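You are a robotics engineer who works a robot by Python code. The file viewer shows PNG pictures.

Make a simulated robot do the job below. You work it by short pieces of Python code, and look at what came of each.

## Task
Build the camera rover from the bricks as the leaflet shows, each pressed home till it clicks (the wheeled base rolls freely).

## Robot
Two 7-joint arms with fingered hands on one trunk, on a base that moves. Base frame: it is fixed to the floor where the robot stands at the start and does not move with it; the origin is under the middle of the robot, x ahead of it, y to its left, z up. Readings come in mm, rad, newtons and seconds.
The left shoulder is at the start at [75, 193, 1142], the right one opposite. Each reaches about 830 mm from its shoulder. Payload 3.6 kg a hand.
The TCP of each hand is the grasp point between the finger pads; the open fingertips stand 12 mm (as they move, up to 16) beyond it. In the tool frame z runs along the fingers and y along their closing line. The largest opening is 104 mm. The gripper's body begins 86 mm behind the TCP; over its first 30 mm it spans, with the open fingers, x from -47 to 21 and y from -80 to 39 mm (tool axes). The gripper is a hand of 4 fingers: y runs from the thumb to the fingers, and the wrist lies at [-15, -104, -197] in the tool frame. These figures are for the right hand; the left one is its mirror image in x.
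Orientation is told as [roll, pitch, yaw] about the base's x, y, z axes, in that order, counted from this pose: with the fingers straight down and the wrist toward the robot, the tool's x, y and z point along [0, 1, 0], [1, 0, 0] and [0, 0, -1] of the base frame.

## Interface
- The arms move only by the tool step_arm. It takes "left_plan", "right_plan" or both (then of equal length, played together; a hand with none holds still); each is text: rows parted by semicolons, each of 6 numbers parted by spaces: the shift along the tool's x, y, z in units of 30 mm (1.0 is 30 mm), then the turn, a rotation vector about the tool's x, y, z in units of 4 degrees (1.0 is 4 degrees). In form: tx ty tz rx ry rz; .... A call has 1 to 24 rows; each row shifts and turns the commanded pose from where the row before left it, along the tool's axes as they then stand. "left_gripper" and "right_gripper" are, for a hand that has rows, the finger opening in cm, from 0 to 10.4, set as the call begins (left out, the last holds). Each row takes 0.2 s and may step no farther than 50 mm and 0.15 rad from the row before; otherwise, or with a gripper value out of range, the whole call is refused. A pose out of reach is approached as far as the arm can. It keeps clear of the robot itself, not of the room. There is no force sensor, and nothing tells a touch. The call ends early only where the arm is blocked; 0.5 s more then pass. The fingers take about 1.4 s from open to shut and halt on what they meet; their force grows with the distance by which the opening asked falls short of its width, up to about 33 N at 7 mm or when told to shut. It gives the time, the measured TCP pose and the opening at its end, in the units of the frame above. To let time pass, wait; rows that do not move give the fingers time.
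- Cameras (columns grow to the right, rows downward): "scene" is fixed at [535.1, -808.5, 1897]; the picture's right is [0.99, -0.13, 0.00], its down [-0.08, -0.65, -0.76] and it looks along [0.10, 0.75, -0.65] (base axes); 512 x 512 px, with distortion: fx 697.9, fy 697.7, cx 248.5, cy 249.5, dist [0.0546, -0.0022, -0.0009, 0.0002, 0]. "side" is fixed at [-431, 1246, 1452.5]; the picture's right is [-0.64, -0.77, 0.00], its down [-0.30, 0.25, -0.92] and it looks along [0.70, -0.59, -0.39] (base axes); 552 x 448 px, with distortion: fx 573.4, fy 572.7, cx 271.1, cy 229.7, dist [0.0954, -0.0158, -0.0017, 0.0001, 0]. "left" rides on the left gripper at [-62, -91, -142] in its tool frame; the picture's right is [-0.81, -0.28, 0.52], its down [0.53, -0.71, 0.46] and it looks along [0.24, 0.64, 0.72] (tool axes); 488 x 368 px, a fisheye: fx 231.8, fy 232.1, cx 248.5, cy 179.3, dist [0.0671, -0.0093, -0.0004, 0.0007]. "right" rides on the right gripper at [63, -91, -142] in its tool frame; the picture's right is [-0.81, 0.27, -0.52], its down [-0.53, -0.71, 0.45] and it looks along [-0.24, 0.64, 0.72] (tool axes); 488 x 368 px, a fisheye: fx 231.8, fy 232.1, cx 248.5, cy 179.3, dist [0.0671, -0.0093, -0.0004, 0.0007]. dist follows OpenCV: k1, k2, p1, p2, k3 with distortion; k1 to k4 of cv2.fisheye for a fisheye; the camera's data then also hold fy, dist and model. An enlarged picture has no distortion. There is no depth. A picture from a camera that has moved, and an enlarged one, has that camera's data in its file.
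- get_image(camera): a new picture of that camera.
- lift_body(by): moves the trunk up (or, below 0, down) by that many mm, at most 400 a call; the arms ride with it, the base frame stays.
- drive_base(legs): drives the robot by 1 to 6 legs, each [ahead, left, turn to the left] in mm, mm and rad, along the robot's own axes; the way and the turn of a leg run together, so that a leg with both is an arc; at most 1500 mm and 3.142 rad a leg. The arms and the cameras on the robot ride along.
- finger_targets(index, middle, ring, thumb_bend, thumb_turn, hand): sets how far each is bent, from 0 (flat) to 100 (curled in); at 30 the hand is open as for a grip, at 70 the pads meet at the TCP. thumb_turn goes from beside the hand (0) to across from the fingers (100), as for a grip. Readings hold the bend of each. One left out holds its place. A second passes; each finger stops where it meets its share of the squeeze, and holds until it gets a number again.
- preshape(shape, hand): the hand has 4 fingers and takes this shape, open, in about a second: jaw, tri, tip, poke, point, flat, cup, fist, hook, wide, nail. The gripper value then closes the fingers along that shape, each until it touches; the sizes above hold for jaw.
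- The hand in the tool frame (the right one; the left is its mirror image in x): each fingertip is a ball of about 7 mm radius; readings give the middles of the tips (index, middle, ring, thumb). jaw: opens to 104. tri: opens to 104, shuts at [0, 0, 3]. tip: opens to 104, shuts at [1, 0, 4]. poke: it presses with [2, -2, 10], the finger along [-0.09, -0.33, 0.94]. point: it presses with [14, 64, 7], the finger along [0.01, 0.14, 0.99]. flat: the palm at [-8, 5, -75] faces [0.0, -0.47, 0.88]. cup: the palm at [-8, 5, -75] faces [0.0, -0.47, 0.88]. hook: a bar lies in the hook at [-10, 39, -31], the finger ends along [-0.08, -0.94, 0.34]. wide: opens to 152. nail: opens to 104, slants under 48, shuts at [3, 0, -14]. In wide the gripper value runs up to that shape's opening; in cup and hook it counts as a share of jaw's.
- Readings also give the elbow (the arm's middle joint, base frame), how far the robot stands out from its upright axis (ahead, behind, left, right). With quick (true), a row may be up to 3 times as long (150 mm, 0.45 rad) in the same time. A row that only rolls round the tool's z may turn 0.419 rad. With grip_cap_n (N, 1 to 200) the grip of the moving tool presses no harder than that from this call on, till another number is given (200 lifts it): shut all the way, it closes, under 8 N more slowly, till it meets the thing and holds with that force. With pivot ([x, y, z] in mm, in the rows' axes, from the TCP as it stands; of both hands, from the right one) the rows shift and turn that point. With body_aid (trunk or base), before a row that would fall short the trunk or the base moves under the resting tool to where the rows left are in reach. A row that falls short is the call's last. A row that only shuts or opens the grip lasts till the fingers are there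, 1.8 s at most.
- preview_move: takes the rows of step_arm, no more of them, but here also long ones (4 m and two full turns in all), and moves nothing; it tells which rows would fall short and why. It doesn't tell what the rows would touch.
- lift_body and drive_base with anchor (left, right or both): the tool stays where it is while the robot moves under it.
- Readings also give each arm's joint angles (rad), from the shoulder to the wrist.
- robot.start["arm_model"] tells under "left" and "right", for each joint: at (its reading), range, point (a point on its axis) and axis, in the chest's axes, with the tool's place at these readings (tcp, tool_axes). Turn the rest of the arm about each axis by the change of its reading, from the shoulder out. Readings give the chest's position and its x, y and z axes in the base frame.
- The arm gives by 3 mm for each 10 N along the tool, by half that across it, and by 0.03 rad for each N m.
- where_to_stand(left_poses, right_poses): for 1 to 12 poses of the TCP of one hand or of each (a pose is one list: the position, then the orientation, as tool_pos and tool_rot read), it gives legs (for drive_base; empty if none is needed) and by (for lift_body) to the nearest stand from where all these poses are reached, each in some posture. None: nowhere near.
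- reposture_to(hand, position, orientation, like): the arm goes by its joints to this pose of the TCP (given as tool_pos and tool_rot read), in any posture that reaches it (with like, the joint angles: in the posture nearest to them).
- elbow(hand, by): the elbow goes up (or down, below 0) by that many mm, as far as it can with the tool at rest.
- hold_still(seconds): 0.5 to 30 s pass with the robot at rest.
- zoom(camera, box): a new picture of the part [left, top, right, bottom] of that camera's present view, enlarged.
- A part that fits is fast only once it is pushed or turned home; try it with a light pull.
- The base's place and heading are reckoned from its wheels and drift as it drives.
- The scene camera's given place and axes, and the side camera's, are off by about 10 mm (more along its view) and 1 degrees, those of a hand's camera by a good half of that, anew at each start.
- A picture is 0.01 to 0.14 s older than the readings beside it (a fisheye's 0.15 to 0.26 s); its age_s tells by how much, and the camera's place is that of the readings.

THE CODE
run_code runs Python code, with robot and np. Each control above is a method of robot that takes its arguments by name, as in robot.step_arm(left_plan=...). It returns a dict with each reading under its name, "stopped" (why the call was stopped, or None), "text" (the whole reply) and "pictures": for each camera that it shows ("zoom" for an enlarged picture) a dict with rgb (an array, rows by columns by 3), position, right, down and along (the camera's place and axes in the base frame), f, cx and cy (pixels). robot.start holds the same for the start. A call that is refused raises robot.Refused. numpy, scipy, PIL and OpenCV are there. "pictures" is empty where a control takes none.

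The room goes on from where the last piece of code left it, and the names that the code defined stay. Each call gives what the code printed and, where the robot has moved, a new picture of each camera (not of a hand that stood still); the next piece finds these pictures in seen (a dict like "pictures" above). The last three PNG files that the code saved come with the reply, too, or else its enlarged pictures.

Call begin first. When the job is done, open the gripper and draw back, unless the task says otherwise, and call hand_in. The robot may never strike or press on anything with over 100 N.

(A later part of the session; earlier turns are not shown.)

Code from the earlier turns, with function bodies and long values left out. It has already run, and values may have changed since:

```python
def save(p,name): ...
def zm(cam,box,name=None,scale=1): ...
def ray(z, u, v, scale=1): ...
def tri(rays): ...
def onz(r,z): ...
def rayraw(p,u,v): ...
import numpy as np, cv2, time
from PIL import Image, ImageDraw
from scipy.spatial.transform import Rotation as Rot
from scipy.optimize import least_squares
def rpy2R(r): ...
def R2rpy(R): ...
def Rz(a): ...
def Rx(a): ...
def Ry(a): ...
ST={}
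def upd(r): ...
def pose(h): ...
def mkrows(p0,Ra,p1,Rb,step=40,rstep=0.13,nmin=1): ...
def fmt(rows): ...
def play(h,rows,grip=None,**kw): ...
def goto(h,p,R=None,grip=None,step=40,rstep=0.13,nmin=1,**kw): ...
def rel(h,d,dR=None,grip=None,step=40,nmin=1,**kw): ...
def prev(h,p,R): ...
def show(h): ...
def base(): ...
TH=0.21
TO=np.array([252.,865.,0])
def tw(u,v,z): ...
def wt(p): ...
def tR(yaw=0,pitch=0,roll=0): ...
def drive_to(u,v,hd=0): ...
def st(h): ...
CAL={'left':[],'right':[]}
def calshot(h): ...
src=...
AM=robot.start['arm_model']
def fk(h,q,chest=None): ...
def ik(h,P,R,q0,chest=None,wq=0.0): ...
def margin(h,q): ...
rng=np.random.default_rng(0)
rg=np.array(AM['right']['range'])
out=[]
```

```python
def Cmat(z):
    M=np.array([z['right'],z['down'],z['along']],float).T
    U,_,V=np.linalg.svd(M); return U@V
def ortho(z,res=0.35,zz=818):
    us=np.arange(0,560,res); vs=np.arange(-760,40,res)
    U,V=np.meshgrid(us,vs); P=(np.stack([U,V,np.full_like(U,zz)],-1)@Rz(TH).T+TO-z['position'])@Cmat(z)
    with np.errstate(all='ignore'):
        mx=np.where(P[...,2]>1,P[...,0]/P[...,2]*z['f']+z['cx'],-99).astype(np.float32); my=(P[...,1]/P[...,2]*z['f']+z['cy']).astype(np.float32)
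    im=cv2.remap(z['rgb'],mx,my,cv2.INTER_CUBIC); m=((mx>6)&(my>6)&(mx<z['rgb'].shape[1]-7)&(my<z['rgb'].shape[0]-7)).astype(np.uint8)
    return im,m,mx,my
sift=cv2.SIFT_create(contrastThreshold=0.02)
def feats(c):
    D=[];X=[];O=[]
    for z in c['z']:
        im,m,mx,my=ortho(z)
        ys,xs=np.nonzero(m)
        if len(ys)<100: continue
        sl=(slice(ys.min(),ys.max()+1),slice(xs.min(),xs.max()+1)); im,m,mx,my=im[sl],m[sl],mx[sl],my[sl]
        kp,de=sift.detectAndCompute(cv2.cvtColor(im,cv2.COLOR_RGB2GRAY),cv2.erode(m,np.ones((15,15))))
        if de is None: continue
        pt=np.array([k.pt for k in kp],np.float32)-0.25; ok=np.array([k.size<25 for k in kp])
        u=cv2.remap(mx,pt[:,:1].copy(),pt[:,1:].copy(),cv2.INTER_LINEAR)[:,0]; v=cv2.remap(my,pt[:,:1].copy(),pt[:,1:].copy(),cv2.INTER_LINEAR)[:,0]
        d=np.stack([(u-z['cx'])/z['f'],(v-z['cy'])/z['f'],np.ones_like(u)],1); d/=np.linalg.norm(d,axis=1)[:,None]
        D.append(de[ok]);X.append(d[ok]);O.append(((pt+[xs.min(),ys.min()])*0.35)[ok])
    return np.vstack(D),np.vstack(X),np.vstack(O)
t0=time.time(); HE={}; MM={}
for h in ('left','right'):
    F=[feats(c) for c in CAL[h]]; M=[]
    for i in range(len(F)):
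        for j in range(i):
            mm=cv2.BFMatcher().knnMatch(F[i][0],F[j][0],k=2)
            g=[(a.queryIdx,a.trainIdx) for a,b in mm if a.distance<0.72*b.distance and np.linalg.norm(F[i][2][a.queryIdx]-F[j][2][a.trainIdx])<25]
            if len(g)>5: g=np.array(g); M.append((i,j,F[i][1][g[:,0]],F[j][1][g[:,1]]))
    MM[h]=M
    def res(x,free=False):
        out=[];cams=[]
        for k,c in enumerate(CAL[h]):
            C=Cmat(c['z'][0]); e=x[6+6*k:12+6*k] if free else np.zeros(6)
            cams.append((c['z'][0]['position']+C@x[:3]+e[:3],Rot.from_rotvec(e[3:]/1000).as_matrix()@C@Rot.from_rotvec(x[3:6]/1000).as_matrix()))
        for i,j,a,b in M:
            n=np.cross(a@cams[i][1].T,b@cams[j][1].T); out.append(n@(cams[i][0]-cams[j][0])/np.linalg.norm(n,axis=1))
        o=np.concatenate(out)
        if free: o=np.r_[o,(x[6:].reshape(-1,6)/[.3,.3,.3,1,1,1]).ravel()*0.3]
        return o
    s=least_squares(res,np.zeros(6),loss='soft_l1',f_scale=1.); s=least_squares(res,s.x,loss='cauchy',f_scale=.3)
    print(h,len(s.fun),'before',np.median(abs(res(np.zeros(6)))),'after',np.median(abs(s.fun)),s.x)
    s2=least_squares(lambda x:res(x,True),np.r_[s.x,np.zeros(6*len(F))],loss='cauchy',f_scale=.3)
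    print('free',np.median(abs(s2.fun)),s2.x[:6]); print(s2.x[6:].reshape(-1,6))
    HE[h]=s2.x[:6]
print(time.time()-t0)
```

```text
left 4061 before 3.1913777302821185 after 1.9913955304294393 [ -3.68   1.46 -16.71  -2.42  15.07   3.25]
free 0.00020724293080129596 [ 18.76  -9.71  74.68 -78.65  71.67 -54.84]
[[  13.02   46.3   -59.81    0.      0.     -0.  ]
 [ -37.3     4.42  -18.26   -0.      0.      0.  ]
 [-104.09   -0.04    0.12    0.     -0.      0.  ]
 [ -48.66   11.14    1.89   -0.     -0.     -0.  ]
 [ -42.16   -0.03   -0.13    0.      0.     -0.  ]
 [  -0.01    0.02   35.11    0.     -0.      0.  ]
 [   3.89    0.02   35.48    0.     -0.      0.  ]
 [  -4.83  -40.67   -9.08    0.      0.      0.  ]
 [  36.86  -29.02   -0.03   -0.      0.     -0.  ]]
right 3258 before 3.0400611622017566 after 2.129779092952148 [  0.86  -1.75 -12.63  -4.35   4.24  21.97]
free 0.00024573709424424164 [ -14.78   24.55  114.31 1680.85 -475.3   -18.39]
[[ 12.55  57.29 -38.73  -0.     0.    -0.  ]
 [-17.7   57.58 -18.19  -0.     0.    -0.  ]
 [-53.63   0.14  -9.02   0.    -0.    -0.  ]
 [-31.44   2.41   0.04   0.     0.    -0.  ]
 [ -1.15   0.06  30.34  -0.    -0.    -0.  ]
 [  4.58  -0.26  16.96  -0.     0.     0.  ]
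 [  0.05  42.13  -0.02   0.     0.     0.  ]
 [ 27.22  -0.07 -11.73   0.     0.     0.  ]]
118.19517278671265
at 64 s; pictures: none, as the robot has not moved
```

```python
def mosaic(c,res=1.0):
    out=None
    for z in c['z']:
        im,m,_,_=ortho(z,res)
        out=im if out is None else np.where(m[...,None]>0,im,out)
    return out
ims=[mosaic(c,1.5) for c in CAL['left'][:4]]
save(np.hstack([np.ascontiguousarray(i[150:,50:]) for i in ims]),'a.png')
h='left';M=MM[h]
for i,j,a,b in M[:14]:
    Ci,Cj=Cmat(CAL[h][i]['z'][0]),Cmat(CAL[h][j]['z'][0])
    n=np.cross(a@Ci.T,b@Cj.T); r=n@(CAL[h][i]['z'][0]['position']-CAL[h][j]['z'][0]['position'])/np.linalg.norm(n,axis=1)
    print(i,j,len(r),np.percentile(r,[10,25,50,75,90]))
for z in CAL['left'][1]['z']: print(z['position'],z['along'],z['f'],z['cx'],z['cy'],z['age_s'])
```

```text
1 0 191 [-8.68 -8.06 -7.12 -5.99 -2.55]
2 0 42 [-12.98 -12.52 -10.23  -9.29  -7.87]
2 1 103 [-9.25 -4.27 -2.07 -1.3  -1.1 ]
3 0 216 [-6.39 -3.55 -2.56 -1.17  1.89]
3 1 208 [0.84 1.27 2.09 3.38 4.36]
3 2 55 [-6.58 -6.28 -5.51 -3.87 -0.05]
4 0 105 [-9.36 -6.44 -4.15 -1.72 -0.24]
4 1 125 [-3.12 -0.45  1.05  2.61  5.02]
4 2 28 [-8.94 -7.64 -6.3  -4.69 -1.65]
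4 3 398 [-3.18 -2.05 -1.39 -0.59  0.18]
5 0 60 [-2.34 -1.09  0.97  4.83  6.47]
5 1 19 [-3.95 -3.75 -3.05 -1.75  3.73]
5 3 62 [-4.07 -2.54 -1.2  -0.69  3.14]
5 4 56 [0.13 1.81 4.6  6.99 8.63]
[ 460.8  692.8 1121. ] [ 0.58  0.37 -0.73] 725.6 86.7 517.1 0.211
[ 460.8  692.8 1121. ] [ 0.58  0.37 -0.73] 427.2 -186.8 459.9 0.211
[ 460.8  692.8 1121. ] [ 0.58  0.37 -0.73] 773.9 83.6 68.2 0.211
[ 460.8  692.8 1121. ] [ 0.58  0.37 -0.73] 467.8 -204.8 101.5 0.211
at 64 s; pictures: a.png
```

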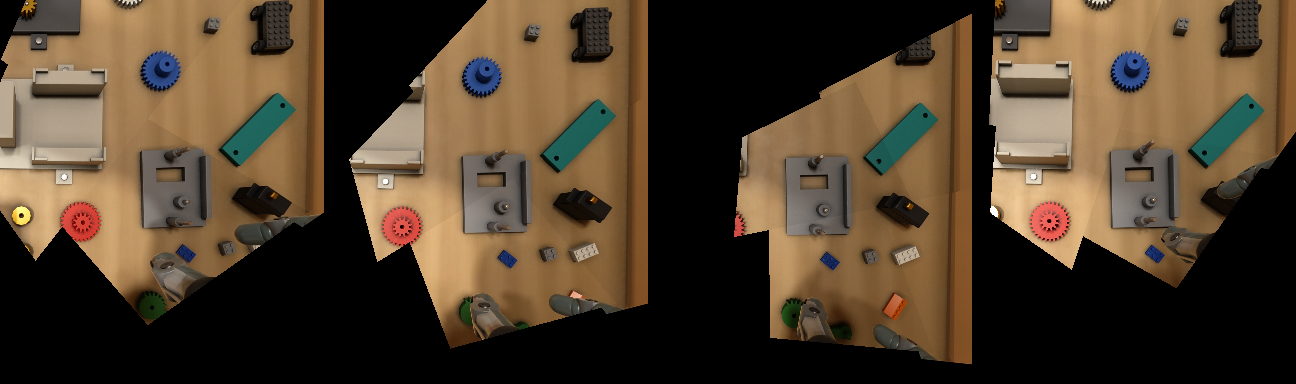

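```python
b=[488-355,160,488-225,290]
def shift(z0,z1):
    g=lambda z:cv2.cvtColor(z['rgb'][:,:330],cv2.COLOR_RGB2GRAY).astype(np.float32)
    return np.array(cv2.phaseCorrelate(g(z0),g(z1))[0])
z0=CAL['right'][-1]['z'][2]
z1=zm('right',b); print(shift(z0,z1),z0['position'],z1['position'])
upd(robot.hold_still(seconds=1)); z2=zm('right',b); print(shift(z0,z2),z2['position']); st('right')
goto('right',tw(270,-350,960),tR(10,-10,0)); st('right'); z3=zm('right',b)
for i in range(3):
    upd(robot.hold_still(seconds=.5)); z4=zm('right',b); print(shift(z3,z4),z3['position'],z4['position'],z4['along'].tolist(),ST['time_s']); st('right')
save(np.hstack([z3['rgb'],z4['rgb']]),'a.png')
```

```text
[-0.01 -0.  ] [ 432.6  610.2 1102.9] [ 432.6  610.2 1102.9]
[-0.01 -0.41] [ 432.9  610.6 1102. ]
right tab [ 240.56 -349.83  981.  ] ypr [ 19.82   0.06 -15.07] open 39.4 elb [  67.66 -632.4  1188.4 ] q [2.325, 0.789, -1.676, 2.257, -2.105, 1.445, -2.053]
right tab [ 271.44 -350.79  959.2 ] ypr [  9.97 -10.08   0.  ] open 39.4 elb [  45.45 -662.22 1149.2 ] q [2.166, 0.922, -1.653, 2.267, -2.349, 1.25, -1.815]
[ 0.27 -0.05] [ 460.5  594.6 1082.4] [ 460.2  594.8 1082.6] [0.7968, 0.0593, -0.6014] 66.6
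right tab [ 271.26 -350.65  959.6 ] ypr [ 10.03 -10.03   0.  ] open 39.4 elb [  45.45 -662.22 1149.2 ] q [2.168, 0.922, -1.653, 2.269, -2.349, 1.251, -1.815]
[ 0.18 -0.02] [ 460.5  594.6 1082.4] [ 460.2  594.8 1082.7] [0.7968, 0.0593, -0.6014] 67.1
right tab [ 271.26 -350.65  959.6 ] ypr [ 10.03 -10.03  -0.11] open 39.4 elb [  45.45 -662.22 1149.2 ] q [2.168, 0.922, -1.653, 2.269, -2.349, 1.251, -1.815]
[0.16 0.04] [ 460.5  594.6 1082.4] [ 460.2  594.8 1082.7] [0.7968, 0.0593, -0.6014] 67.6
right tab [ 271.26 -350.65  959.6 ] ypr [ 10.03 -10.03  -0.11] open 39.4 elb [  45.45 -662.22 1149.2 ] q [2.168, 0.922, -1.653, 2.269, -2.349, 1.251, -1.815]
at 68 s; pictures: scene, right, side, a.png
```

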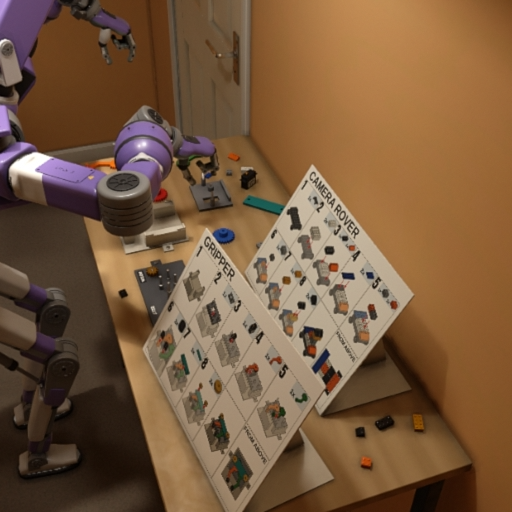

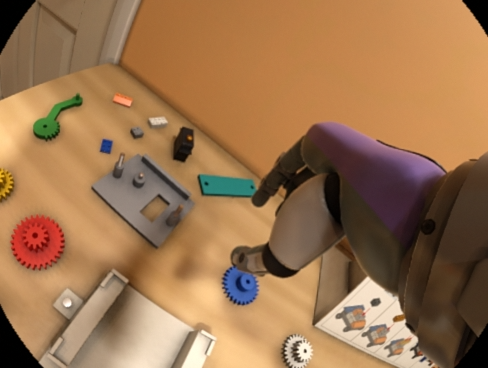

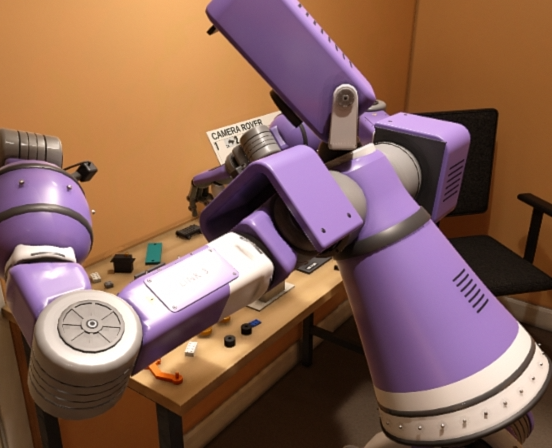

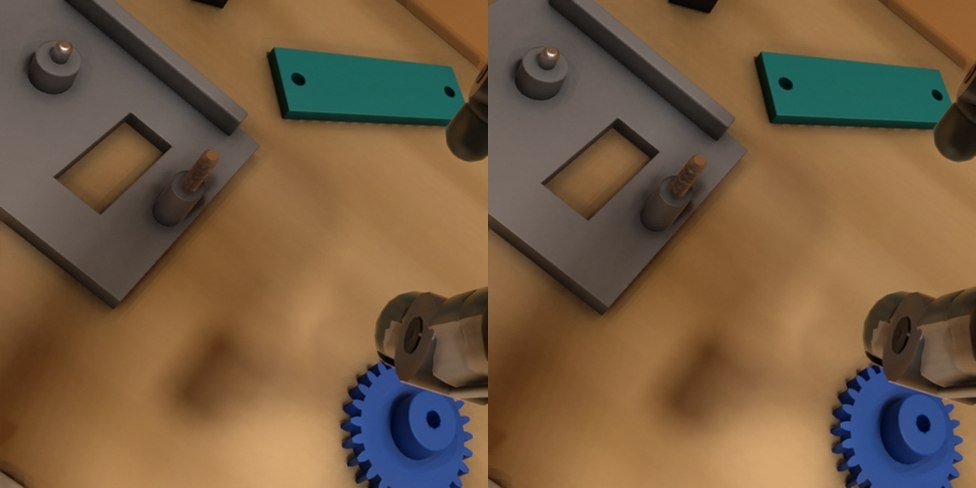

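```python
def settle(s=0.6): return upd(robot.hold_still(seconds=s))
CAL={'left':[],'right':[]}
for (u,v,z,y,p,r) in [(240,-400,1000,20,0,0),(260,-420,970,0,0,0),(300,-380,950,-15,0,0),(300,-340,940,40,0,0),(280,-320,940,40,-25,0),(270,-350,940,10,-20,0),(260,-370,940,20,-10,20),(240,-350,970,20,0,-15),(260,-330,930,0,-10,10)]:
    P,R=tw(u,v,z),tR(y,p,r)
    t=prev('right',P,R)
    if not t.startswith('every'): print('skip',(u,v,z,y,p,r),t[:200]); continue
    goto('right',P,R); settle(); calshot('right')
    e=wt(ST['right_elbow'])
    if e[0]>80 and e[2]<1170 and e[1]<-680: print('elbow near');break
goto('right',tw(130,-540,1080),tR(10)); st('right')
for (u,v,z,y,p,r) in [(260,-130,980,0,0,0),(300,-130,950,20,0,0),(300,-200,940,-40,0,0),(300,-220,940,-65,0,0),(280,-200,940,-40,-25,0),(260,-150,940,-10,-25,0),(260,-150,940,-20,-10,-20),(220,-100,970,-20,0,15),(260,-170,930,-20,-10,-10)]:
    P,R=tw(u,v,z),tR(y,p,r)
    t=prev('left',P,R)
    if not t.startswith('every'): print('skip',(u,v,z,y,p,r),t[:200]); continue
    goto('left',P,R); settle(); calshot('left')
st('left')
save(np.zeros((8,8,3),np.uint8),'a.png')
```

```text
right tab [ 128.76 -541.44 1084.  ] ypr [10.14  0.06 -0.11] open 39.4 elb [-164.83 -746.95 1152.9 ] q [2.262, 1.648, -1.129, 2.377, -1.491, 1.454, -2.55]
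left tab [ 257.48 -173.08  930.2 ] ypr [-20.11  -9.8  -10.14] open 40.7 elb [  45.61  166.96 1218.3 ] q [-0.641, 2.311, 0.951, 2.22, 0.703, -0.703, 1.564]
at 106 s; pictures: scene, right, left, side, a.png
```

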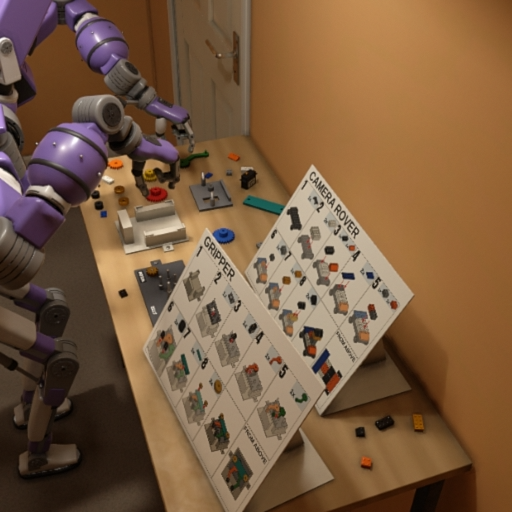

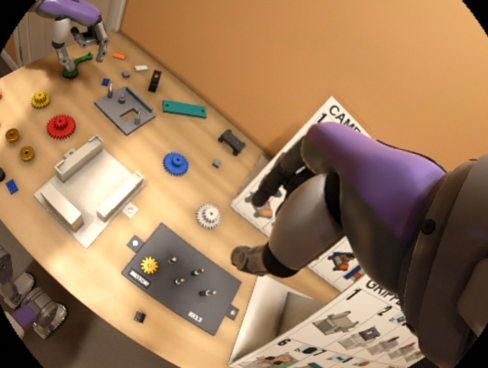

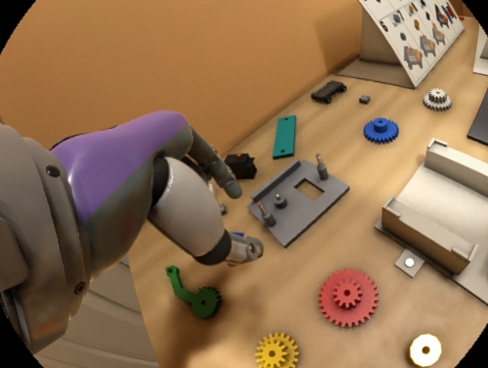

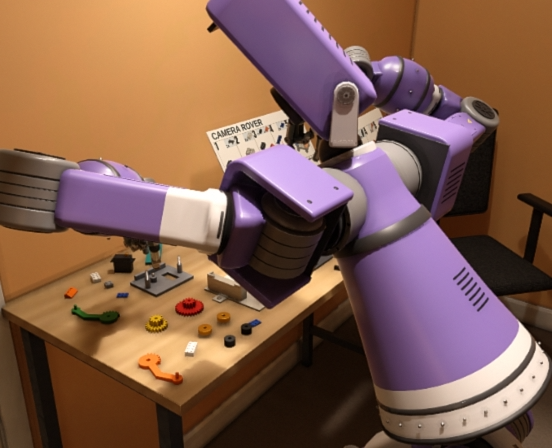

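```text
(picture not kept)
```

```python
def hefit(h):
    F=[feats(c) for c in CAL[h]]; M=[]
    for i in range(len(F)):
        for j in range(i):
            mm=cv2.BFMatcher().knnMatch(F[i][0],F[j][0],k=2)
            g=[(a.queryIdx,a.trainIdx) for a,b in mm if a.distance<0.72*b.distance and np.linalg.norm(F[i][2][a.queryIdx]-F[j][2][a.trainIdx])<25]
            if len(g)>5: g=np.array(g); M.append((i,j,F[i][1][g[:,0]],F[j][1][g[:,1]]))
    MM[h]=M
    Cs=[Cmat(c['z'][0]) for c in CAL[h]]
    def res(x,free=False):
        out=[];cams=[]
        for k,c in enumerate(CAL[h]):
            C=Cs[k]; e=x[6+6*k:12+6*k] if free else np.zeros(6)
            cams.append((c['z'][0]['position']+C@x[:3]+e[:3],Rot.from_rotvec(e[3:]/1000).as_matrix()@C@Rot.from_rotvec(x[3:6]/1000).as_matrix()))
        for i,j,a,b in M:
            n=np.cross(a@cams[i][1].T,b@cams[j][1].T); r=n@(cams[i][0]-cams[j][0])/np.linalg.norm(n,axis=1)
            out.append(r)
        o=np.concatenate(out)
        if free:
            o=0.2*np.sign(o)*np.sqrt(np.log1p((o/0.2)**2))
            o=np.r_[o,(x[6:].reshape(-1,6)/[.3,.3,.3,1,1,1]).ravel()*0.8]
        return o
    s=least_squares(res,np.zeros(6),loss='soft_l1',f_scale=1.); s=least_squares(res,s.x,loss='cauchy',f_scale=.3)
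    print(h,len(s.fun),'before',np.median(abs(res(np.zeros(6)))),'after',np.median(abs(s.fun)),s.x)
    s2=least_squares(lambda x:res(x,True),np.r_[s.x,np.zeros(6*len(F))],max_nfev=25)
    print('free',np.median(abs(s2.fun)),s2.x[:6]); print(s2.x[6:].reshape(-1,6).std(0))
    HE[h]=s2.x[:6]
for h in ('left','right'): hefit(h)
```

```text
left 5529 before 2.054196056326989 after 1.1210094864877556 [ 7.47  4.52 -4.61 -3.17 -6.53 -1.97]
free 0.1724367014948413 [ 3.42  3.76 -4.09 -8.47 10.27  2.83]
[0.48 0.34 0.2  0.87 1.02 0.95]
right 4235 before 1.3297533309994938 after 0.6622857342118086 [ -0.12  -8.1   -4.63 -20.41  -4.16 -14.98]
free 0.16849750427630725 [ -1.58  -3.46  -4.46 -11.39  -2.92  -3.6 ]
[0.24 0.26 0.28 0.94 0.59 0.28]
at 106 s; pictures: none, as the robot has not moved
```

```python
def hefit2(h,x0,sp=0.35,sr=1.2,thr=None):
    M=MM[h]; Cs=[Cmat(c['z'][0]) for c in CAL[h]]; n=len(Cs)
    def raw(x):
        cams=[]
        for k,c in enumerate(CAL[h]):
            C=Cs[k]; e=x[6+6*k:12+6*k]
            cams.append((c['z'][0]['position']+C@x[:3]+e[:3],Rot.from_rotvec(e[3:]/1000).as_matrix()@C@Rot.from_rotvec(x[3:6]/1000).as_matrix()))
        out=[]
        for i,j,a,b in M:
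            nn=np.cross(a@cams[i][1].T,b@cams[j][1].T); out.append(nn@(cams[i][0]-cams[j][0])/np.linalg.norm(nn,axis=1))
        return out
    x=np.r_[x0,np.zeros(6*n)]
    for c in [3,2,1,.6,.4,.3,.2,.2,.2]:
        o=np.concatenate(raw(x)); w=1/np.sqrt(1+(o/c)**2)/max(c,.6)
        s=least_squares(lambda x:np.r_[w*np.concatenate(raw(x)),(x[6:].reshape(-1,6)/[sp,sp,sp,sr,sr,sr]).ravel(),x[:6]/[5,5,5,10,10,10]],x,max_nfev=3); x=s.x
    o=raw(x); print(h,np.median(abs(np.concatenate(o))),x[:6],np.sqrt(np.diag(np.linalg.inv(s.jac.T@s.jac)))[:6]); print(x[6:].reshape(-1,6))
    return x,o
for h in ('left','right'):
    x,o=hefit2(h,np.zeros(6)); HE[h]=x[:6]
print([(m[0],m[1],len(r),round(float(np.median(r)),2)) for m,r in zip(MM['right'],o)])
```

```text
left 0.19559072396527924 [ 3.45  3.62 -3.99 -9.04 10.11  2.12] [0.45 0.42 0.6  1.35 1.36 1.5 ]
[[-0.33 -0.18 -0.58  0.02  1.45 -0.56]
 [-0.03 -0.23  0.1  -0.38 -0.11 -0.25]
 [-1.   -0.22  0.26 -1.99  1.69 -1.49]
 [ 0.26  0.29  0.22  0.68 -0.16  0.8 ]
 [-0.39 -0.44  0.2   0.36 -0.33 -0.66]
 [ 0.07  0.47  0.08  0.15 -0.27  0.26]
 [ 1.1   0.74 -0.08  1.3  -1.99  1.04]
 [-0.25  0.02  0.15  0.    0.05  0.92]
 [ 0.56 -0.45 -0.34 -0.3  -0.04  1.14]]
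right 0.1890700491958956 [ -1.6   -3.29  -4.27 -10.88  -3.07  -2.87] [0.59 0.53 0.73 1.68 1.47 1.84]
[[-0.38 -0.24 -0.28 -0.34  0.91 -0.21]
 [-0.32  0.13 -0.16 -0.18  0.68  0.17]
 [ 0.08 -0.19 -0.24 -1.03 -0.02 -0.12]
 [-0.17  0.33  0.82  1.67  0.58 -0.19]
 [-0.29 -0.62  0.16 -0.74  0.09 -0.14]
 [ 0.2   0.19  0.15  0.98 -0.39 -0.28]
 [ 0.54  0.13 -0.42 -1.08 -0.58  0.64]
 [ 0.4  -0.13  0.04 -0.31 -0.78 -0.21]
 [-0.06  0.4  -0.09  0.88 -0.18  0.47]]
[(1, 0, 183, -0.02), (2, 0, 75, -0.05), (2, 1, 63, -0.04), (3, 0, 212, 0.03), (3, 1, 233, -0.01), (3, 2, 61, 0.04), (4, 0, 157, -0.02), (4, 1, 61, 0.05), (4, 2, 16, -0.19), (4, 3, 133, 0.04), (5, 0, 96, -0.02), (5, 1, 95, -0.1), (5, 2, 39, 0.12), (5, 3, 98, -0.1), (5, 4, 135, -0.0), (6, 0, 210, 0.01), (6, 1, 121, 0.03), (6, 2, 23, -0.04), (6, 3, 222, 0.01), (6, 4, 274, -0.01), (6, 5, 111, -0.06), (7, 0, 138, 0.02), (7, 1, 76, -0.34), (7, 2, 53, -0.06), (7, 3, 99, 0.03), (7, 4, 78, 0.15), (7, 5, 116, 0.0), (7, 6, 80, 0.02), (8, 0, 161, -0.02), (8, 1, 105, -0.0), (8, 2, 37, -0.08), (8, 3, 112, -0.05), (8, 4, 71, -0.04), (8, 5, 180, 0.03), (8, 6, 96, 0.03), (8, 7, 215, 0.01)]
at 106 s; pictures: none, as the robot has not moved
```

```python
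src=r'''
from scipy.ndimage import map_coordinates, gaussian_filter
from scipy.spatial import ConvexHull
RAW={k:robot.start['pictures'][k] for k in('left','right','scene','side')}
def Cmat(z):
    M=np.array([z['right'],z['down'],z['along']],float).T
    U,_,V=np.linalg.svd(M); return U@V
NOM={}
for _h in('left','right'):
    _p=np.array(robot.start[_h+'_tool_pos']);_R=rpy2R(robot.start[_h+'_tool_rot'])
    NOM[_h]=(_R.T@(RAW[_h]['position']-_p),_R.T@Cmat(RAW[_h]))
def hecorr(h,pos,C):
    x=HE.get(h,np.zeros(6)); return pos+C@x[:3],C@Rot.from_rotvec(x[3:6]/1000).as_matrix()
def campose(h,pR=None):
    if h in NOM:
        p,R=pR or pose(h); return hecorr(h,p+R@NOM[h][0],R@NOM[h][1])
    return hecorr(h,RAW[h]['position'],Cmat(RAW[h]))
def rawproj(h,P,pR=None):
    pos,C=campose(h,pR); X=(np.atleast_2d(P)-pos)@C; p=RAW[h]
    K=np.array([[p['f'],0,p['cx']],[0,p['fy'],p['cy']],[0,0,1.]])
    if h in NOM: return cv2.fisheye.projectPoints(X[None].astype(float),np.zeros(3),np.zeros(3),K,np.array(p['dist'],float))[0][0]
    return cv2.projectPoints(X.astype(float),np.zeros(3),np.zeros(3),K,np.array(p['dist'],float))[0][:,0]
class View:
    def __init__(s,rgb,pos,C,f,cx,cy,h=None): s.rgb,s.pos,s.C,s.f,s.cx,s.cy,s.h=rgb,pos,C,f,cx,cy,h; s._g={}
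    def proj(s,P):
        X=(np.atleast_2d(P)-s.pos)@s.C; return np.stack([X[:,0]/X[:,2]*s.f+s.cx,X[:,1]/X[:,2]*s.f+s.cy],1)
    def ray(s,u,v):
        d=s.C@np.array([(u-s.cx)/s.f,(v-s.cy)/s.f,1]); return s.pos,d/np.linalg.norm(d)
    def grad(s,sig):
        if sig not in s._g:
            im=np.log(s.rgb.astype(np.float32)+25)
            s._g[sig]=(np.stack([gaussian_filter(im[...,c],sig,order=(0,1)) for c in range(3)],-1)*sig,np.stack([gaussian_filter(im[...,c],sig,order=(1,0)) for c in range(3)],-1)*sig)
        return s._g[sig]
    def virt(s,P,size,n=600,gam=0.75):
        a=P-s.pos; d=np.linalg.norm(a); a=a/d; r=np.cross(a,[0,0,1.]); r/=np.linalg.norm(r); C=np.array([r,np.cross(a,r),a]).T
        f=n*d/size; c=(n-1)/2
        H=np.array([[s.f,0,s.cx],[0,s.f,s.cy],[0,0,1]])@s.C.T@C@np.linalg.inv(np.array([[f,0,c],[0,f,c],[0,0,1]]))
        im=cv2.warpPerspective(s.rgb,H,(n,n),flags=cv2.INTER_CUBIC|cv2.WARP_INVERSE_MAP)
        im=(255*(im/255.)**gam).astype(np.uint8)
        return View(im,s.pos,C,f,c,c,s.h)
def settle(s=0.6): return upd(robot.hold_still(seconds=s))
def look(h,P,size=60):
    P=np.array(P,float); pos,C=campose(h); d=np.linalg.norm(P-pos); c=rawproj(h,P)[0]
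    H,W=RAW[h]['rgb'].shape[:2]
    half=max(size/2/d*RAW[h]['f']*1.05,max(W,H)/14)
    b=[max(0,c[0]-half),max(0,c[1]-half),min(W,c[0]+half),min(H,c[1]+half)]
    z=robot.zoom(camera=h,box=[int(round(x)) for x in b])['pictures']['zoom']
    pos,C=hecorr(h,np.array(z['position'],float),Cmat(z))
    v=View(z['rgb'],pos,C,z['f'],z['cx'],z['cy'],h); v.P=P; v.size=size
    v.caps=fingercaps('left')+fingercaps('right'); v.tool={k:pose(k) for k in NOM}
    return v
def tips(h):
    p,R=pose(h); return p+np.array(ST[h+'_fingertips'])@R.T
def fingercaps(h):
    p,R=pose(h); t=np.array(ST[h+'_fingertips'],float); out=[]
    for i in range(4):
        sg=-1 if i==3 else 1
        if t[i,2]<-35: a=t[i]+[0,25,3]; b=a+[0,20,-20]
        elif ST[h+'_shape']=='nail': a=t[i]+[0,sg*26,-5]; b=a+[0,sg*12,-28]
        elif i==3: a=t[i]+[0,-14,-20]; b=a+[0,-14,-32]
        else: a=t[i]+[0,9,-22]; b=a+[0,10,-25]
        out+=[(p+R@t[i],p+R@a,8.0),(p+R@a,p+R@b,11.)]
    return out
SR,SH=2.4,1.7
def hull(v):
    v=np.array(v,float); eq=ConvexHull(v).equations; E=[]
    for e in eq:
        if not any(np.allclose(e,x,atol=1e-6) for x in E): E.append(e)
    E=np.array(E); on=np.abs(v@E[:,:3].T+E[:,3])<1e-6
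    ed=[(v[i],v[j]) for i in range(len(v)) for j in range(i) if (on[i]&on[j]).sum()>=2]
    return E,ed
def boxv(x0,x1,y0,y1,z0,z1): return [(x,y,z) for x in(x0,x1) for y in(y0,y1) for z in(z0,z1)]
def mk(nx,ny,H=9.6,slope=False,gap=0.1):
    # origin at middle of underside; x along the rover (slope faces +x), y across
    a,b=4*nx-gap,4*ny-gap
    v=boxv(-a,a,-b,b,0,H)
    if slope: v=[(x,y,z) for y in(-b,b) for x,z in[(-a,0),(a,0),(a,1.7),(0,H),(-a,H)]]
    st=[(8*i-4*(nx-1),8*j-4*(ny-1),H) for i in range(1 if slope else nx) for j in range(ny)]
    E,ed=hull(v); return dict(hulls=[E],edges=ed,studs=np.array(st,float),H=H,a=a,b=b)
MOD={'b24':mk(2,4),'b22':mk(2,2),'p23':mk(2,3,3.2),'s24':mk(2,4,slope=True),'s22':mk(2,2,slope=True)}
class Body:
    def __init__(s,parts,p,R,sig=(20,20,20,.3,.3,.3)):
        if isinstance(parts,str): parts=[(parts,(0,0,0))]
        s.parts=[(m,np.array(o,float)) for m,o in parts]; s.p=np.array(p,float); s.R=R.copy(); s.sig=np.array(sig,float)
    def desc(s):
        e=np.degrees(Rot.from_matrix(Rz(-TH)@s.R).as_euler('xyz')); return 'tab %s yaw %.2f pitch %.2f roll %.2f'%(wt(s.p),e[2],e[1],e[0])
def blocked(P,cam,bodies,caps):
    D=cam-P; D/=np.linalg.norm(D,axis=1)[:,None]; bl=np.zeros(len(P),bool)
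    for B in bodies:
        d=D@B.R
        for m,o in B.parts:
            M=MOD[m]; q=(P-B.p)@B.R-o
            for E in M['hulls']:
                nd=d@E[:,:3].T; s0=q@E[:,:3].T+E[:,3]+0.03
                with np.errstate(all='ignore'): t=-s0/nd
                t0=np.maximum(np.where(nd<0,t,-np.inf).max(1),0); t1=np.where(nd>=0,t,np.inf).min(1); bl|=t1>t0
            S=M['studs']
            if len(S):
                w=q[:,None,:]-S[None]; A=(d[:,:2]**2).sum(1)[:,None]; Bq=(w[...,:2]*d[:,None,:2]).sum(-1); Cq=(w[...,:2]**2).sum(-1)-(SR-.05)**2
                disc=Bq**2-A*Cq; sq=np.sqrt(np.maximum(disc,0)); dz=np.where(abs(d[:,2:3])<1e-6,1e-6,d[:,2:3])
                za=(0-w[...,2])/dz; zb=(SH-.03-w[...,2])/dz
                t0=np.maximum(np.maximum((-Bq-sq)/A,np.minimum(za,zb)),0); t1=np.minimum((-Bq+sq)/A,np.maximum(za,zb)); bl|=((disc>0)&(t1>t0)).any(1)
    for a,b,r in caps:
        for t in np.linspace(0,1,7):
            w=a+(b-a)*t-P; al=(w*D).sum(1); bl|=(al>-r*.3)&(al<np.linalg.norm(cam-P,axis=1))&((w**2).sum(1)-al**2<r*r)
    return bl
def samples(B,v,bodies,ds=0.8):
    Q=[];Tn=[];K=[]; cl=B.R.T@(v.pos-B.p)
    for m,o in B.parts:
        M=MOD[m]
        for a,b in M['edges']:
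            L=np.linalg.norm(b-a); n=max(1,int(L/ds)); t=(np.arange(n)+.5)/n; Q.append(o+a+t[:,None]*(b-a)); Tn.append(np.tile((b-a)/L,(n,1))); K.append(np.zeros(n))
        an=np.arange(16)*np.pi/8; ci=np.stack([np.cos(an),np.sin(an),0*an],1); ti=np.stack([-np.sin(an),np.cos(an),0*an],1)
        for s in M['studs']:
            Q+=[o+s+SR*ci+[0,0,SH],o+s+SR*ci]; Tn+=[ti,ti]; K+=[np.ones(16),2*np.ones(16)]
    Q=np.vstack(Q);Tn=np.vstack(Tn);K=np.concatenate(K); P=B.p+Q@B.R.T
    uv=v.proj(P); H,W=v.rgb.shape[:2]
    ok=(uv[:,0]>3)&(uv[:,1]>3)&(uv[:,0]<W-4)&(uv[:,1]<H-4)
    Q,Tn,K,P=Q[ok],Tn[ok],K[ok],P[ok]
    ok=~blocked(P,v.pos,bodies,getattr(v,'caps',[])); return Q[ok],Tn[ok],K[ok]
def normals(v,P,Tw):
    uv=v.proj(P); t=v.proj(P+0.05*Tw)-uv; t/=np.linalg.norm(t,axis=1)[:,None]+1e-12; return uv,np.stack([-t[:,1],t[:,0]],1)
def gmag(v,xy,n,sig):
    gx,gy=v.grad(sig); sh=xy.shape[:-1]
    X=xy[...,0].astype(np.float32).reshape(sh[0],-1);Y=xy[...,1].astype(np.float32).reshape(sh[0],-1)
    a=cv2.remap(gx,X,Y,cv2.INTER_LINEAR);b=cv2.remap(gy,X,Y,cv2.INTER_LINEAR)
    nx=n[:,0,None,None];ny=n[:,1,None,None]
    g=np.linalg.norm(a*nx+b*ny,axis=-1); t=np.linalg.norm(-a*ny+b*nx,axis=-1)
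    return np.maximum(g-0.7*t,0).reshape(sh)
def search(B,views,bodies=None,rxy=6,ryaw=10,dxy=0.4,dyaw=2.5,rz=0):
    bodies=bodies or [B]; best=(-1,); g=np.arange(-rxy,rxy+1e-6,dxy); gz=np.arange(-rz,rz+1e-6,max(dxy,0.5)) if rz else [0]
    G=np.array([(x,y,z) for x in g for y in g for z in gz]); Ra=B.R.copy()
    for a in np.radians(np.arange(-ryaw,ryaw+1e-6,dyaw)):
        B.R=Rz(a)@Ra; sc=np.zeros(len(G))
        for v in views:
            Q,Tn,K=samples(B,v,bodies,1.2)
            if len(Q)<5: continue
            if len(Q)>500: i=np.linspace(0,len(Q)-1,500).astype(int);Q,Tn=Q[i],Tn[i]
            uv,n=normals(v,B.p+Q@B.R.T,Tn@B.R.T); sh=v.proj(B.p+G)-v.proj(B.p)
            sc+=np.sqrt(np.minimum(gmag(v,uv[:,None]+sh[None],n,1.5),.15)).mean(0)
        i=sc.argmax()
        if sc[i]>best[0]: best=(sc[i],G[i],B.R)
    B.p=B.p+best[1];B.R=best[2]; return best[0]/len(views)
def fit(bodies,views,rng=(1.0,.7,.5,.4,.3,.3),camsig=(.4,.0012),quiet=False,occl=()):
    nb=len(bodies); p0=[(getattr(B,'pp',B.p).copy(),getattr(B,'pR',B.R).copy()) for B in bodies]
    for v in views:
        if not hasattr(v,'c0'): v.c0=(v.pos.copy(),v.C.copy())
    x=np.zeros(6*nb+6*len(views))
    for k,B in enumerate(bodies): x[6*k:6*k+6]=np.r_[B.p-p0[k][0],Rot.from_matrix(B.R@p0[k][1].T).as_rotvec()]
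    for k,v in enumerate(views): x[6*nb+6*k:6*nb+6*k+6]=np.r_[v.pos-v.c0[0],Rot.from_matrix(v.C@v.c0[1].T).as_rotvec()]
    sg=np.concatenate([B.sig for B in bodies]+[np.repeat(getattr(v,'sig',camsig if len(views)>1 else (1e-3,1e-6)),3) for v in views])
    def setx(x):
        for k,B in enumerate(bodies): B.p=p0[k][0]+x[6*k:6*k+3]; B.R=Rot.from_rotvec(x[6*k+3:6*k+6]).as_matrix()@p0[k][1]
        for k,v in enumerate(views): y=x[6*nb+6*k:]; v.pos=v.c0[0]+y[:3]; v.C=Rot.from_rotvec(y[3:6]).as_matrix()@v.c0[1]
    for r in rng:
        setx(x); D=[]
        for v in views:
            for B in bodies:
                Q,Tn,K=samples(B,v,list(bodies)+list(occl))
                if len(Q)<3: continue
                P=B.p+Q@B.R.T; uv,n=normals(v,P,Tn@B.R.T); ppm=np.linalg.norm(v.proj(B.p+v.C[:,0])-v.proj(B.p)); rp=max(r*ppm,2.)
                s=np.linspace(-rp,rp,21); g=gmag(v,uv[:,None]+n[:,None]*s[None,:,None],n,1.1)
                pk=(g[:,1:-1]>=g[:,:-2])&(g[:,1:-1]>g[:,2:]); sc=np.where(pk,np.sqrt(g[:,1:-1])*np.exp(-.5*(s[1:-1]/rp/.8)**2),0); i=sc.argmax(1)+1; a=np.arange(len(i))
                gm=g[a,i]; de=.5*(g[a,i-1]-g[a,i+1])/(g[a,i-1]-2*gm+g[a,i+1]-1e-9); off=s[i]+np.clip(de,-.5,.5)*(s[1]-s[0])
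                w=np.clip((gm-.008)/.04,0,1)*(sc.max(1)>0)*np.where(K==2,.5,1); ok=w>0
                D.append((v,B,Q[ok],n[ok],(uv+n*off[:,None])[ok],np.sqrt(w[ok]),ppm,len(Q),K[ok]))
        def rs(x):
            setx(x); return [((v.proj(B.p+Q@B.R.T)-t)*n).sum(1) for v,B,Q,n,t,w,ppm,_,_ in D]
        for it in range(2):
            e=rs(x); W=[d[5]/np.sqrt(1+(ee/max(.7,r*d[6]*.35))**2)/2.0 for d,ee in zip(D,e)]
            F=lambda x:np.concatenate([w*ee for w,ee in zip(W,rs(x))]+[x/sg])
            f0=F(x); st_=np.tile([1e-3]*3+[1e-6]*3,len(x)//6); J=np.stack([(F(x+np.eye(len(x))[i]*st_[i])-f0)/st_[i] for i in range(len(x))],1)
            x=x+np.linalg.lstsq(J*sg,-f0,rcond=None)[0]*sg
    e=rs(x); FITD[:]=list(zip(D,e))
    if not quiet: print(' fit:',['%s/%d: %d of %d'%(d[0].h[0],bodies.index(d[1]),(abs(ee)<1).sum(),d[7]) for d,ee in zip(D,e)])
    return np.linalg.inv(J.T@J)
FITD=[]
def overlay(v,bodies,P=None,size=None,n=500,gam=.7,showtips=False):
    w=v.virt(v.P if P is None else P,size or v.size,n,gam); im=w.rgb.copy()
    for k,B in enumerate(bodies):
        Q,_,K=samples(B,v,bodies,.7)
        for u in w.proj(B.p+Q[K<2]@B.R.T) if len(Q) else []: cv2.circle(im,(int(round(u[0]*8)),int(round(u[1]*8))),5,[(0,255,0),(255,0,255),(0,255,255),(255,255,0)][k%4],-1,cv2.LINE_AA,3)
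    if showtips:
        for a,b,r in v.caps[0::2]:
            u=w.proj(a)[0]
            if np.abs(u).max()<3000 and (a-w.pos)@w.C[:,2]>0: cv2.circle(im,(int(u[0]),int(u[1])),int(7*w.f/np.linalg.norm(a-w.pos)),(255,0,0),1,cv2.LINE_AA)
    return im
def outp(ims,name='a.png',cols=None):
    cols=cols or len(ims); ims=list(ims)
    while len(ims)%cols: ims.append(np.zeros_like(ims[0]))
    Image.fromarray(np.vstack([np.hstack(ims[i:i+cols]) for i in range(0,len(ims),cols)])).save(name)
'''
open('lib4.py','w').write(src); exec(src)
goto('left',tw(380,-110,900),tR(0)); settle(); st('left')
L0={'blue2':wt((635,774,807)),'grey1':wt((692,778,807)),'white2':wt((742,786,807)),'oslope':wt((718,860,807))}; print(L0)
v=look('left',tw(420,-170,810),200)
w=v.virt(v.P,200,700); outp([w.rgb])
```

```text
left tab [ 381.36 -107.05  899.  ] ypr [-0.06 -0.17  0.17] open 40.7 elb [  96.34  105.64 1205.7 ] q [-0.766, 2.545, 1.014, 1.655, 1.1, -0.878, 1.316]
{'blue2': array([ 355.62, -168.84,  807.  ]), 'grey1': array([ 412.2 , -176.81,  807.  ]), 'white2': array([ 462.77, -179.41,  807.  ]), 'oslope': array([ 454.72, -102.03,  807.  ])}
at 108 s; pictures: scene, left, side, a.png
```

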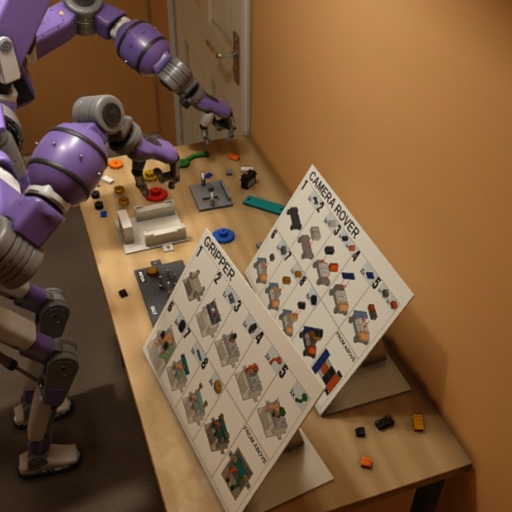

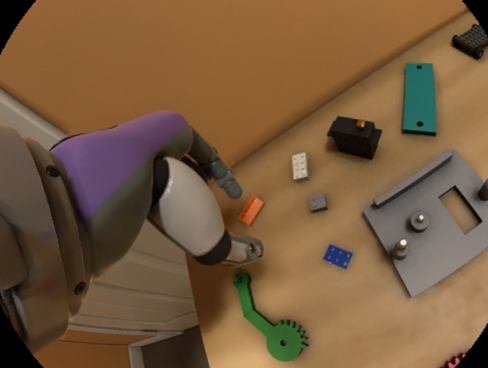

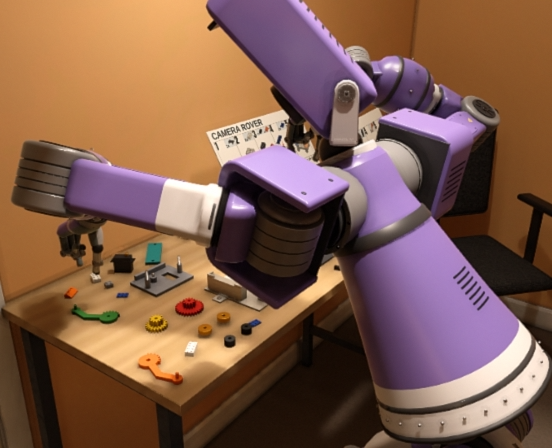

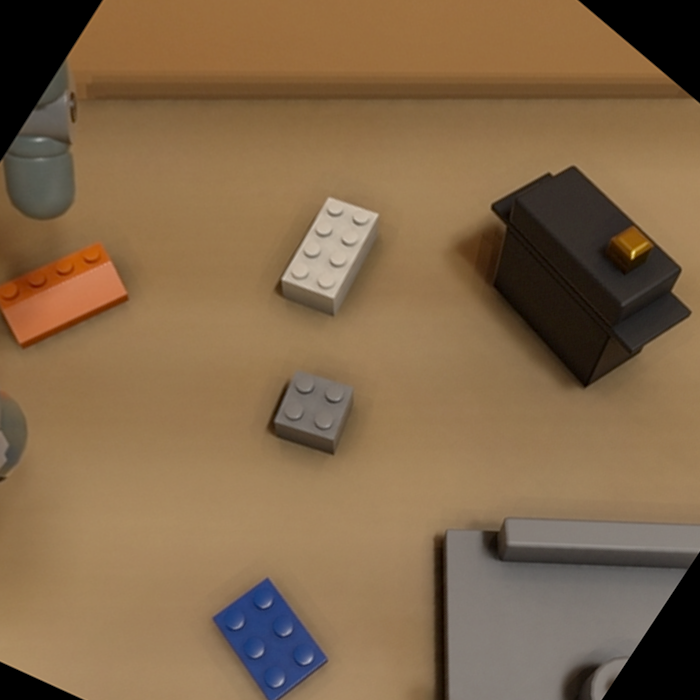

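```python
T=807
def from2(w,a,b,z,mod):
    # a,b: pixels at both ends of the model's +y axis (middle line of top)
    A=onz(w.ray(*a),z);Bp=onz(w.ray(*b),z); d=Bp-A; c=(A+Bp)/2; c[2]=T
    return Body(mod,c,Rz(np.arctan2(d[1],d[0])-np.pi/2),sig=(20,20,10,.003,.003,.3))
BR={}
BR['white2']=from2(w,(308,287),(354,206),T+9.6,'b24')
BR['grey1']=from2(w,(306,428),(324,379),T+9.6,'b22')
BR['blue2']=from2(w,(298,678),(241,598),T+3.2,'p23')
BR['oslope']=from2(w,(2,308),(115,265),T+9.6,'s24')
print('wall',wt(onz(w.ray(100,98),T)),wt(onz(w.ray(690,98),T)))
V1={k:look('left',B.p+[0,0,5],60) for k,B in BR.items()}
goto('left',tw(370,-50,900),tR(-35)); settle()
V2={k:look('left',B.p+[0,0,5],60) for k,B in BR.items()}
ims=[]
for k,B in BR.items():
    print(k,search(B,[V1[k],V2[k]],rxy=5,rz=4,dxy=.6,ryaw=7.5)); fit([B],[V1[k],V2[k]]); print(B.desc())
    ims+=[overlay(V1[k],[B],B.p+[0,0,5],45,350),overlay(V2[k],[B],B.p+[0,0,5],45,350)]
outp(ims,cols=4)
```

```text
wall [521.26 -82.84 807.  ] [ 523.85 -285.85  807.  ]
white2 0.19716464290727143
 fit: ['l/0: 73 of 407', 'l/0: 321 of 402']
tab [ 446.63 -166.26  817.22] yaw -112.75 pitch 0.01 roll 0.16
grey1 0.20537831191742562
 fit: ['l/0: 98 of 247', 'l/0: 69 of 247']
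tab [ 399.64 -160.04  804.11] yaw -108.77 pitch -0.04 roll -0.04
blue2 0.21766747980879209
 fit: ['l/0: 203 of 305', 'l/0: 68 of 285']
tab [ 337.18 -151.36  813.34] yaw -51.71 pitch -0.01 roll 0.04
oslope 0.25655736329128576
 fit: ['l/0: 189 of 306', 'l/0: 141 of 334']
tab [436.56 -83.94 806.66] yaw -148.40 pitch 0.03 roll 0.01
at 110 s; pictures: scene, left, side, a.png
```

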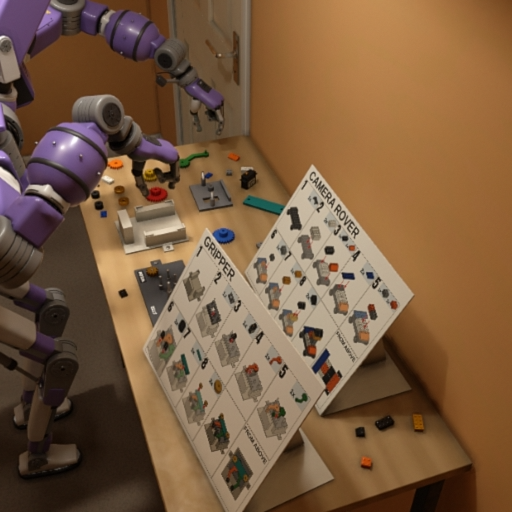

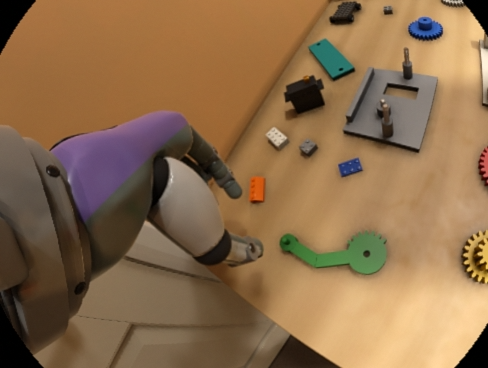

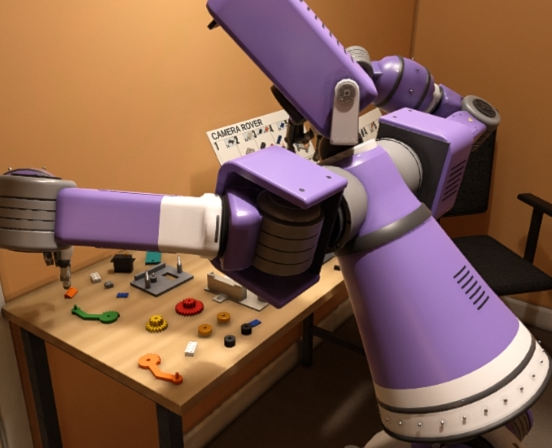

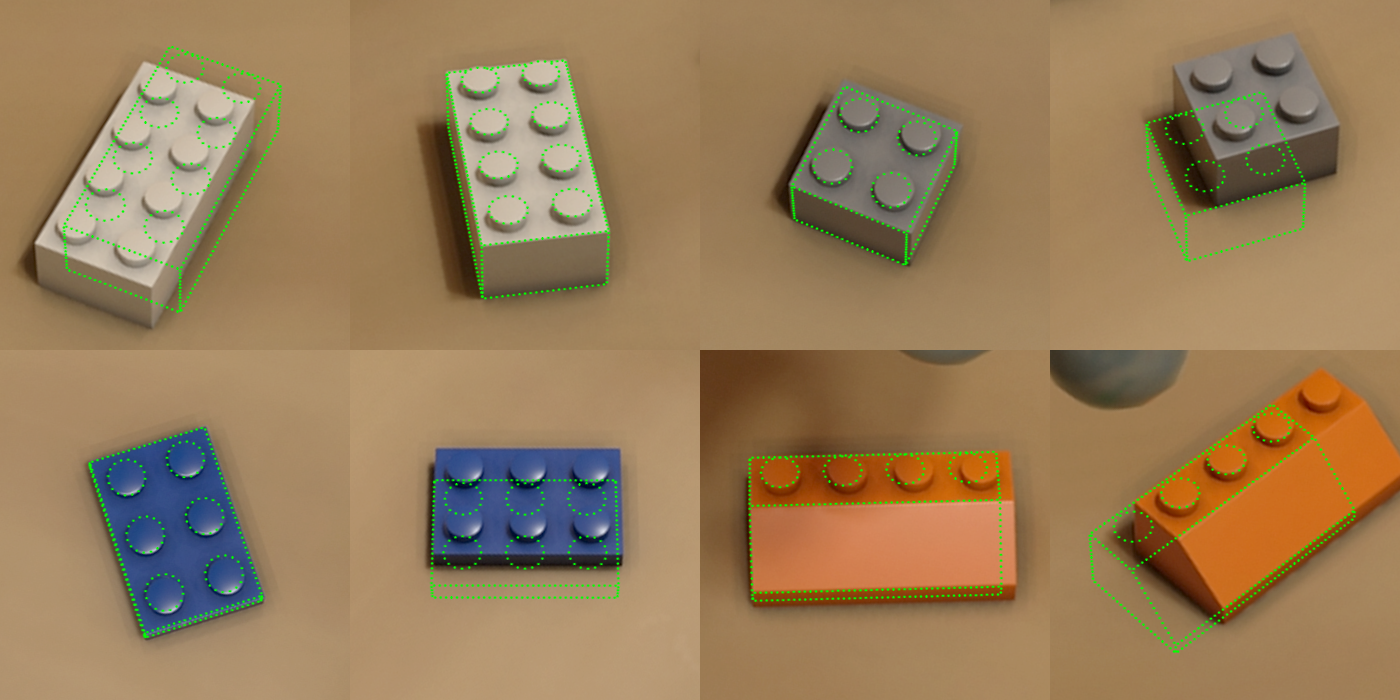

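```python
T=821
BR['white2']=from2(w,(308,287),(354,206),T+9.6,'b24')
BR['grey1']=from2(w,(306,428),(324,379),T+9.6,'b22')
BR['blue2']=from2(w,(298,678),(241,598),T+3.2,'p23')
BR['oslope']=from2(w,(2,308),(115,265),T+9.6,'s24')
print('wall',wt(onz(w.ray(100,98),T)),wt(onz(w.ray(690,98),T)))
ims=[]
for k,B in BR.items():
    for v in (V1[k],V2[k]): v.pos,v.C=v.c0
    print(k,search(B,[V1[k],V2[k]],rxy=4,rz=4,dxy=.6,ryaw=5)); fit([B],[V1[k],V2[k]]); print(B.desc())
    ims+=[overlay(V1[k],[B],B.p+[0,0,5],45,350),overlay(V2[k],[B],B.p+[0,0,5],45,350)]
outp(ims,cols=4)
```

```text
wall [507.   -88.18 821.  ] [ 509.43 -279.01  821.  ]
white2 0.2452979313923407
 fit: ['l/0: 353 of 407', 'l/0: 214 of 402']
tab [ 443.66 -163.86  818.25] yaw -112.83 pitch 0.01 roll 0.04
grey1 0.2313642822203404
 fit: ['l/0: 56 of 247', 'l/0: 213 of 247']
tab [ 395.07 -160.9   818.79] yaw -108.14 pitch -0.01 roll 0.06
blue2 0.2662641565949292
 fit: ['l/0: 231 of 305', 'l/0: 157 of 286']
tab [ 335.95 -152.84  818.7 ] yaw -51.72 pitch -0.01 roll -0.01
oslope 0.24604071774203315
 fit: ['l/0: 114 of 306', 'l/0: 232 of 334']
tab [430.68 -88.64 818.93] yaw -148.18 pitch -0.04 roll 0.01
at 110 s; pictures: a.png
```

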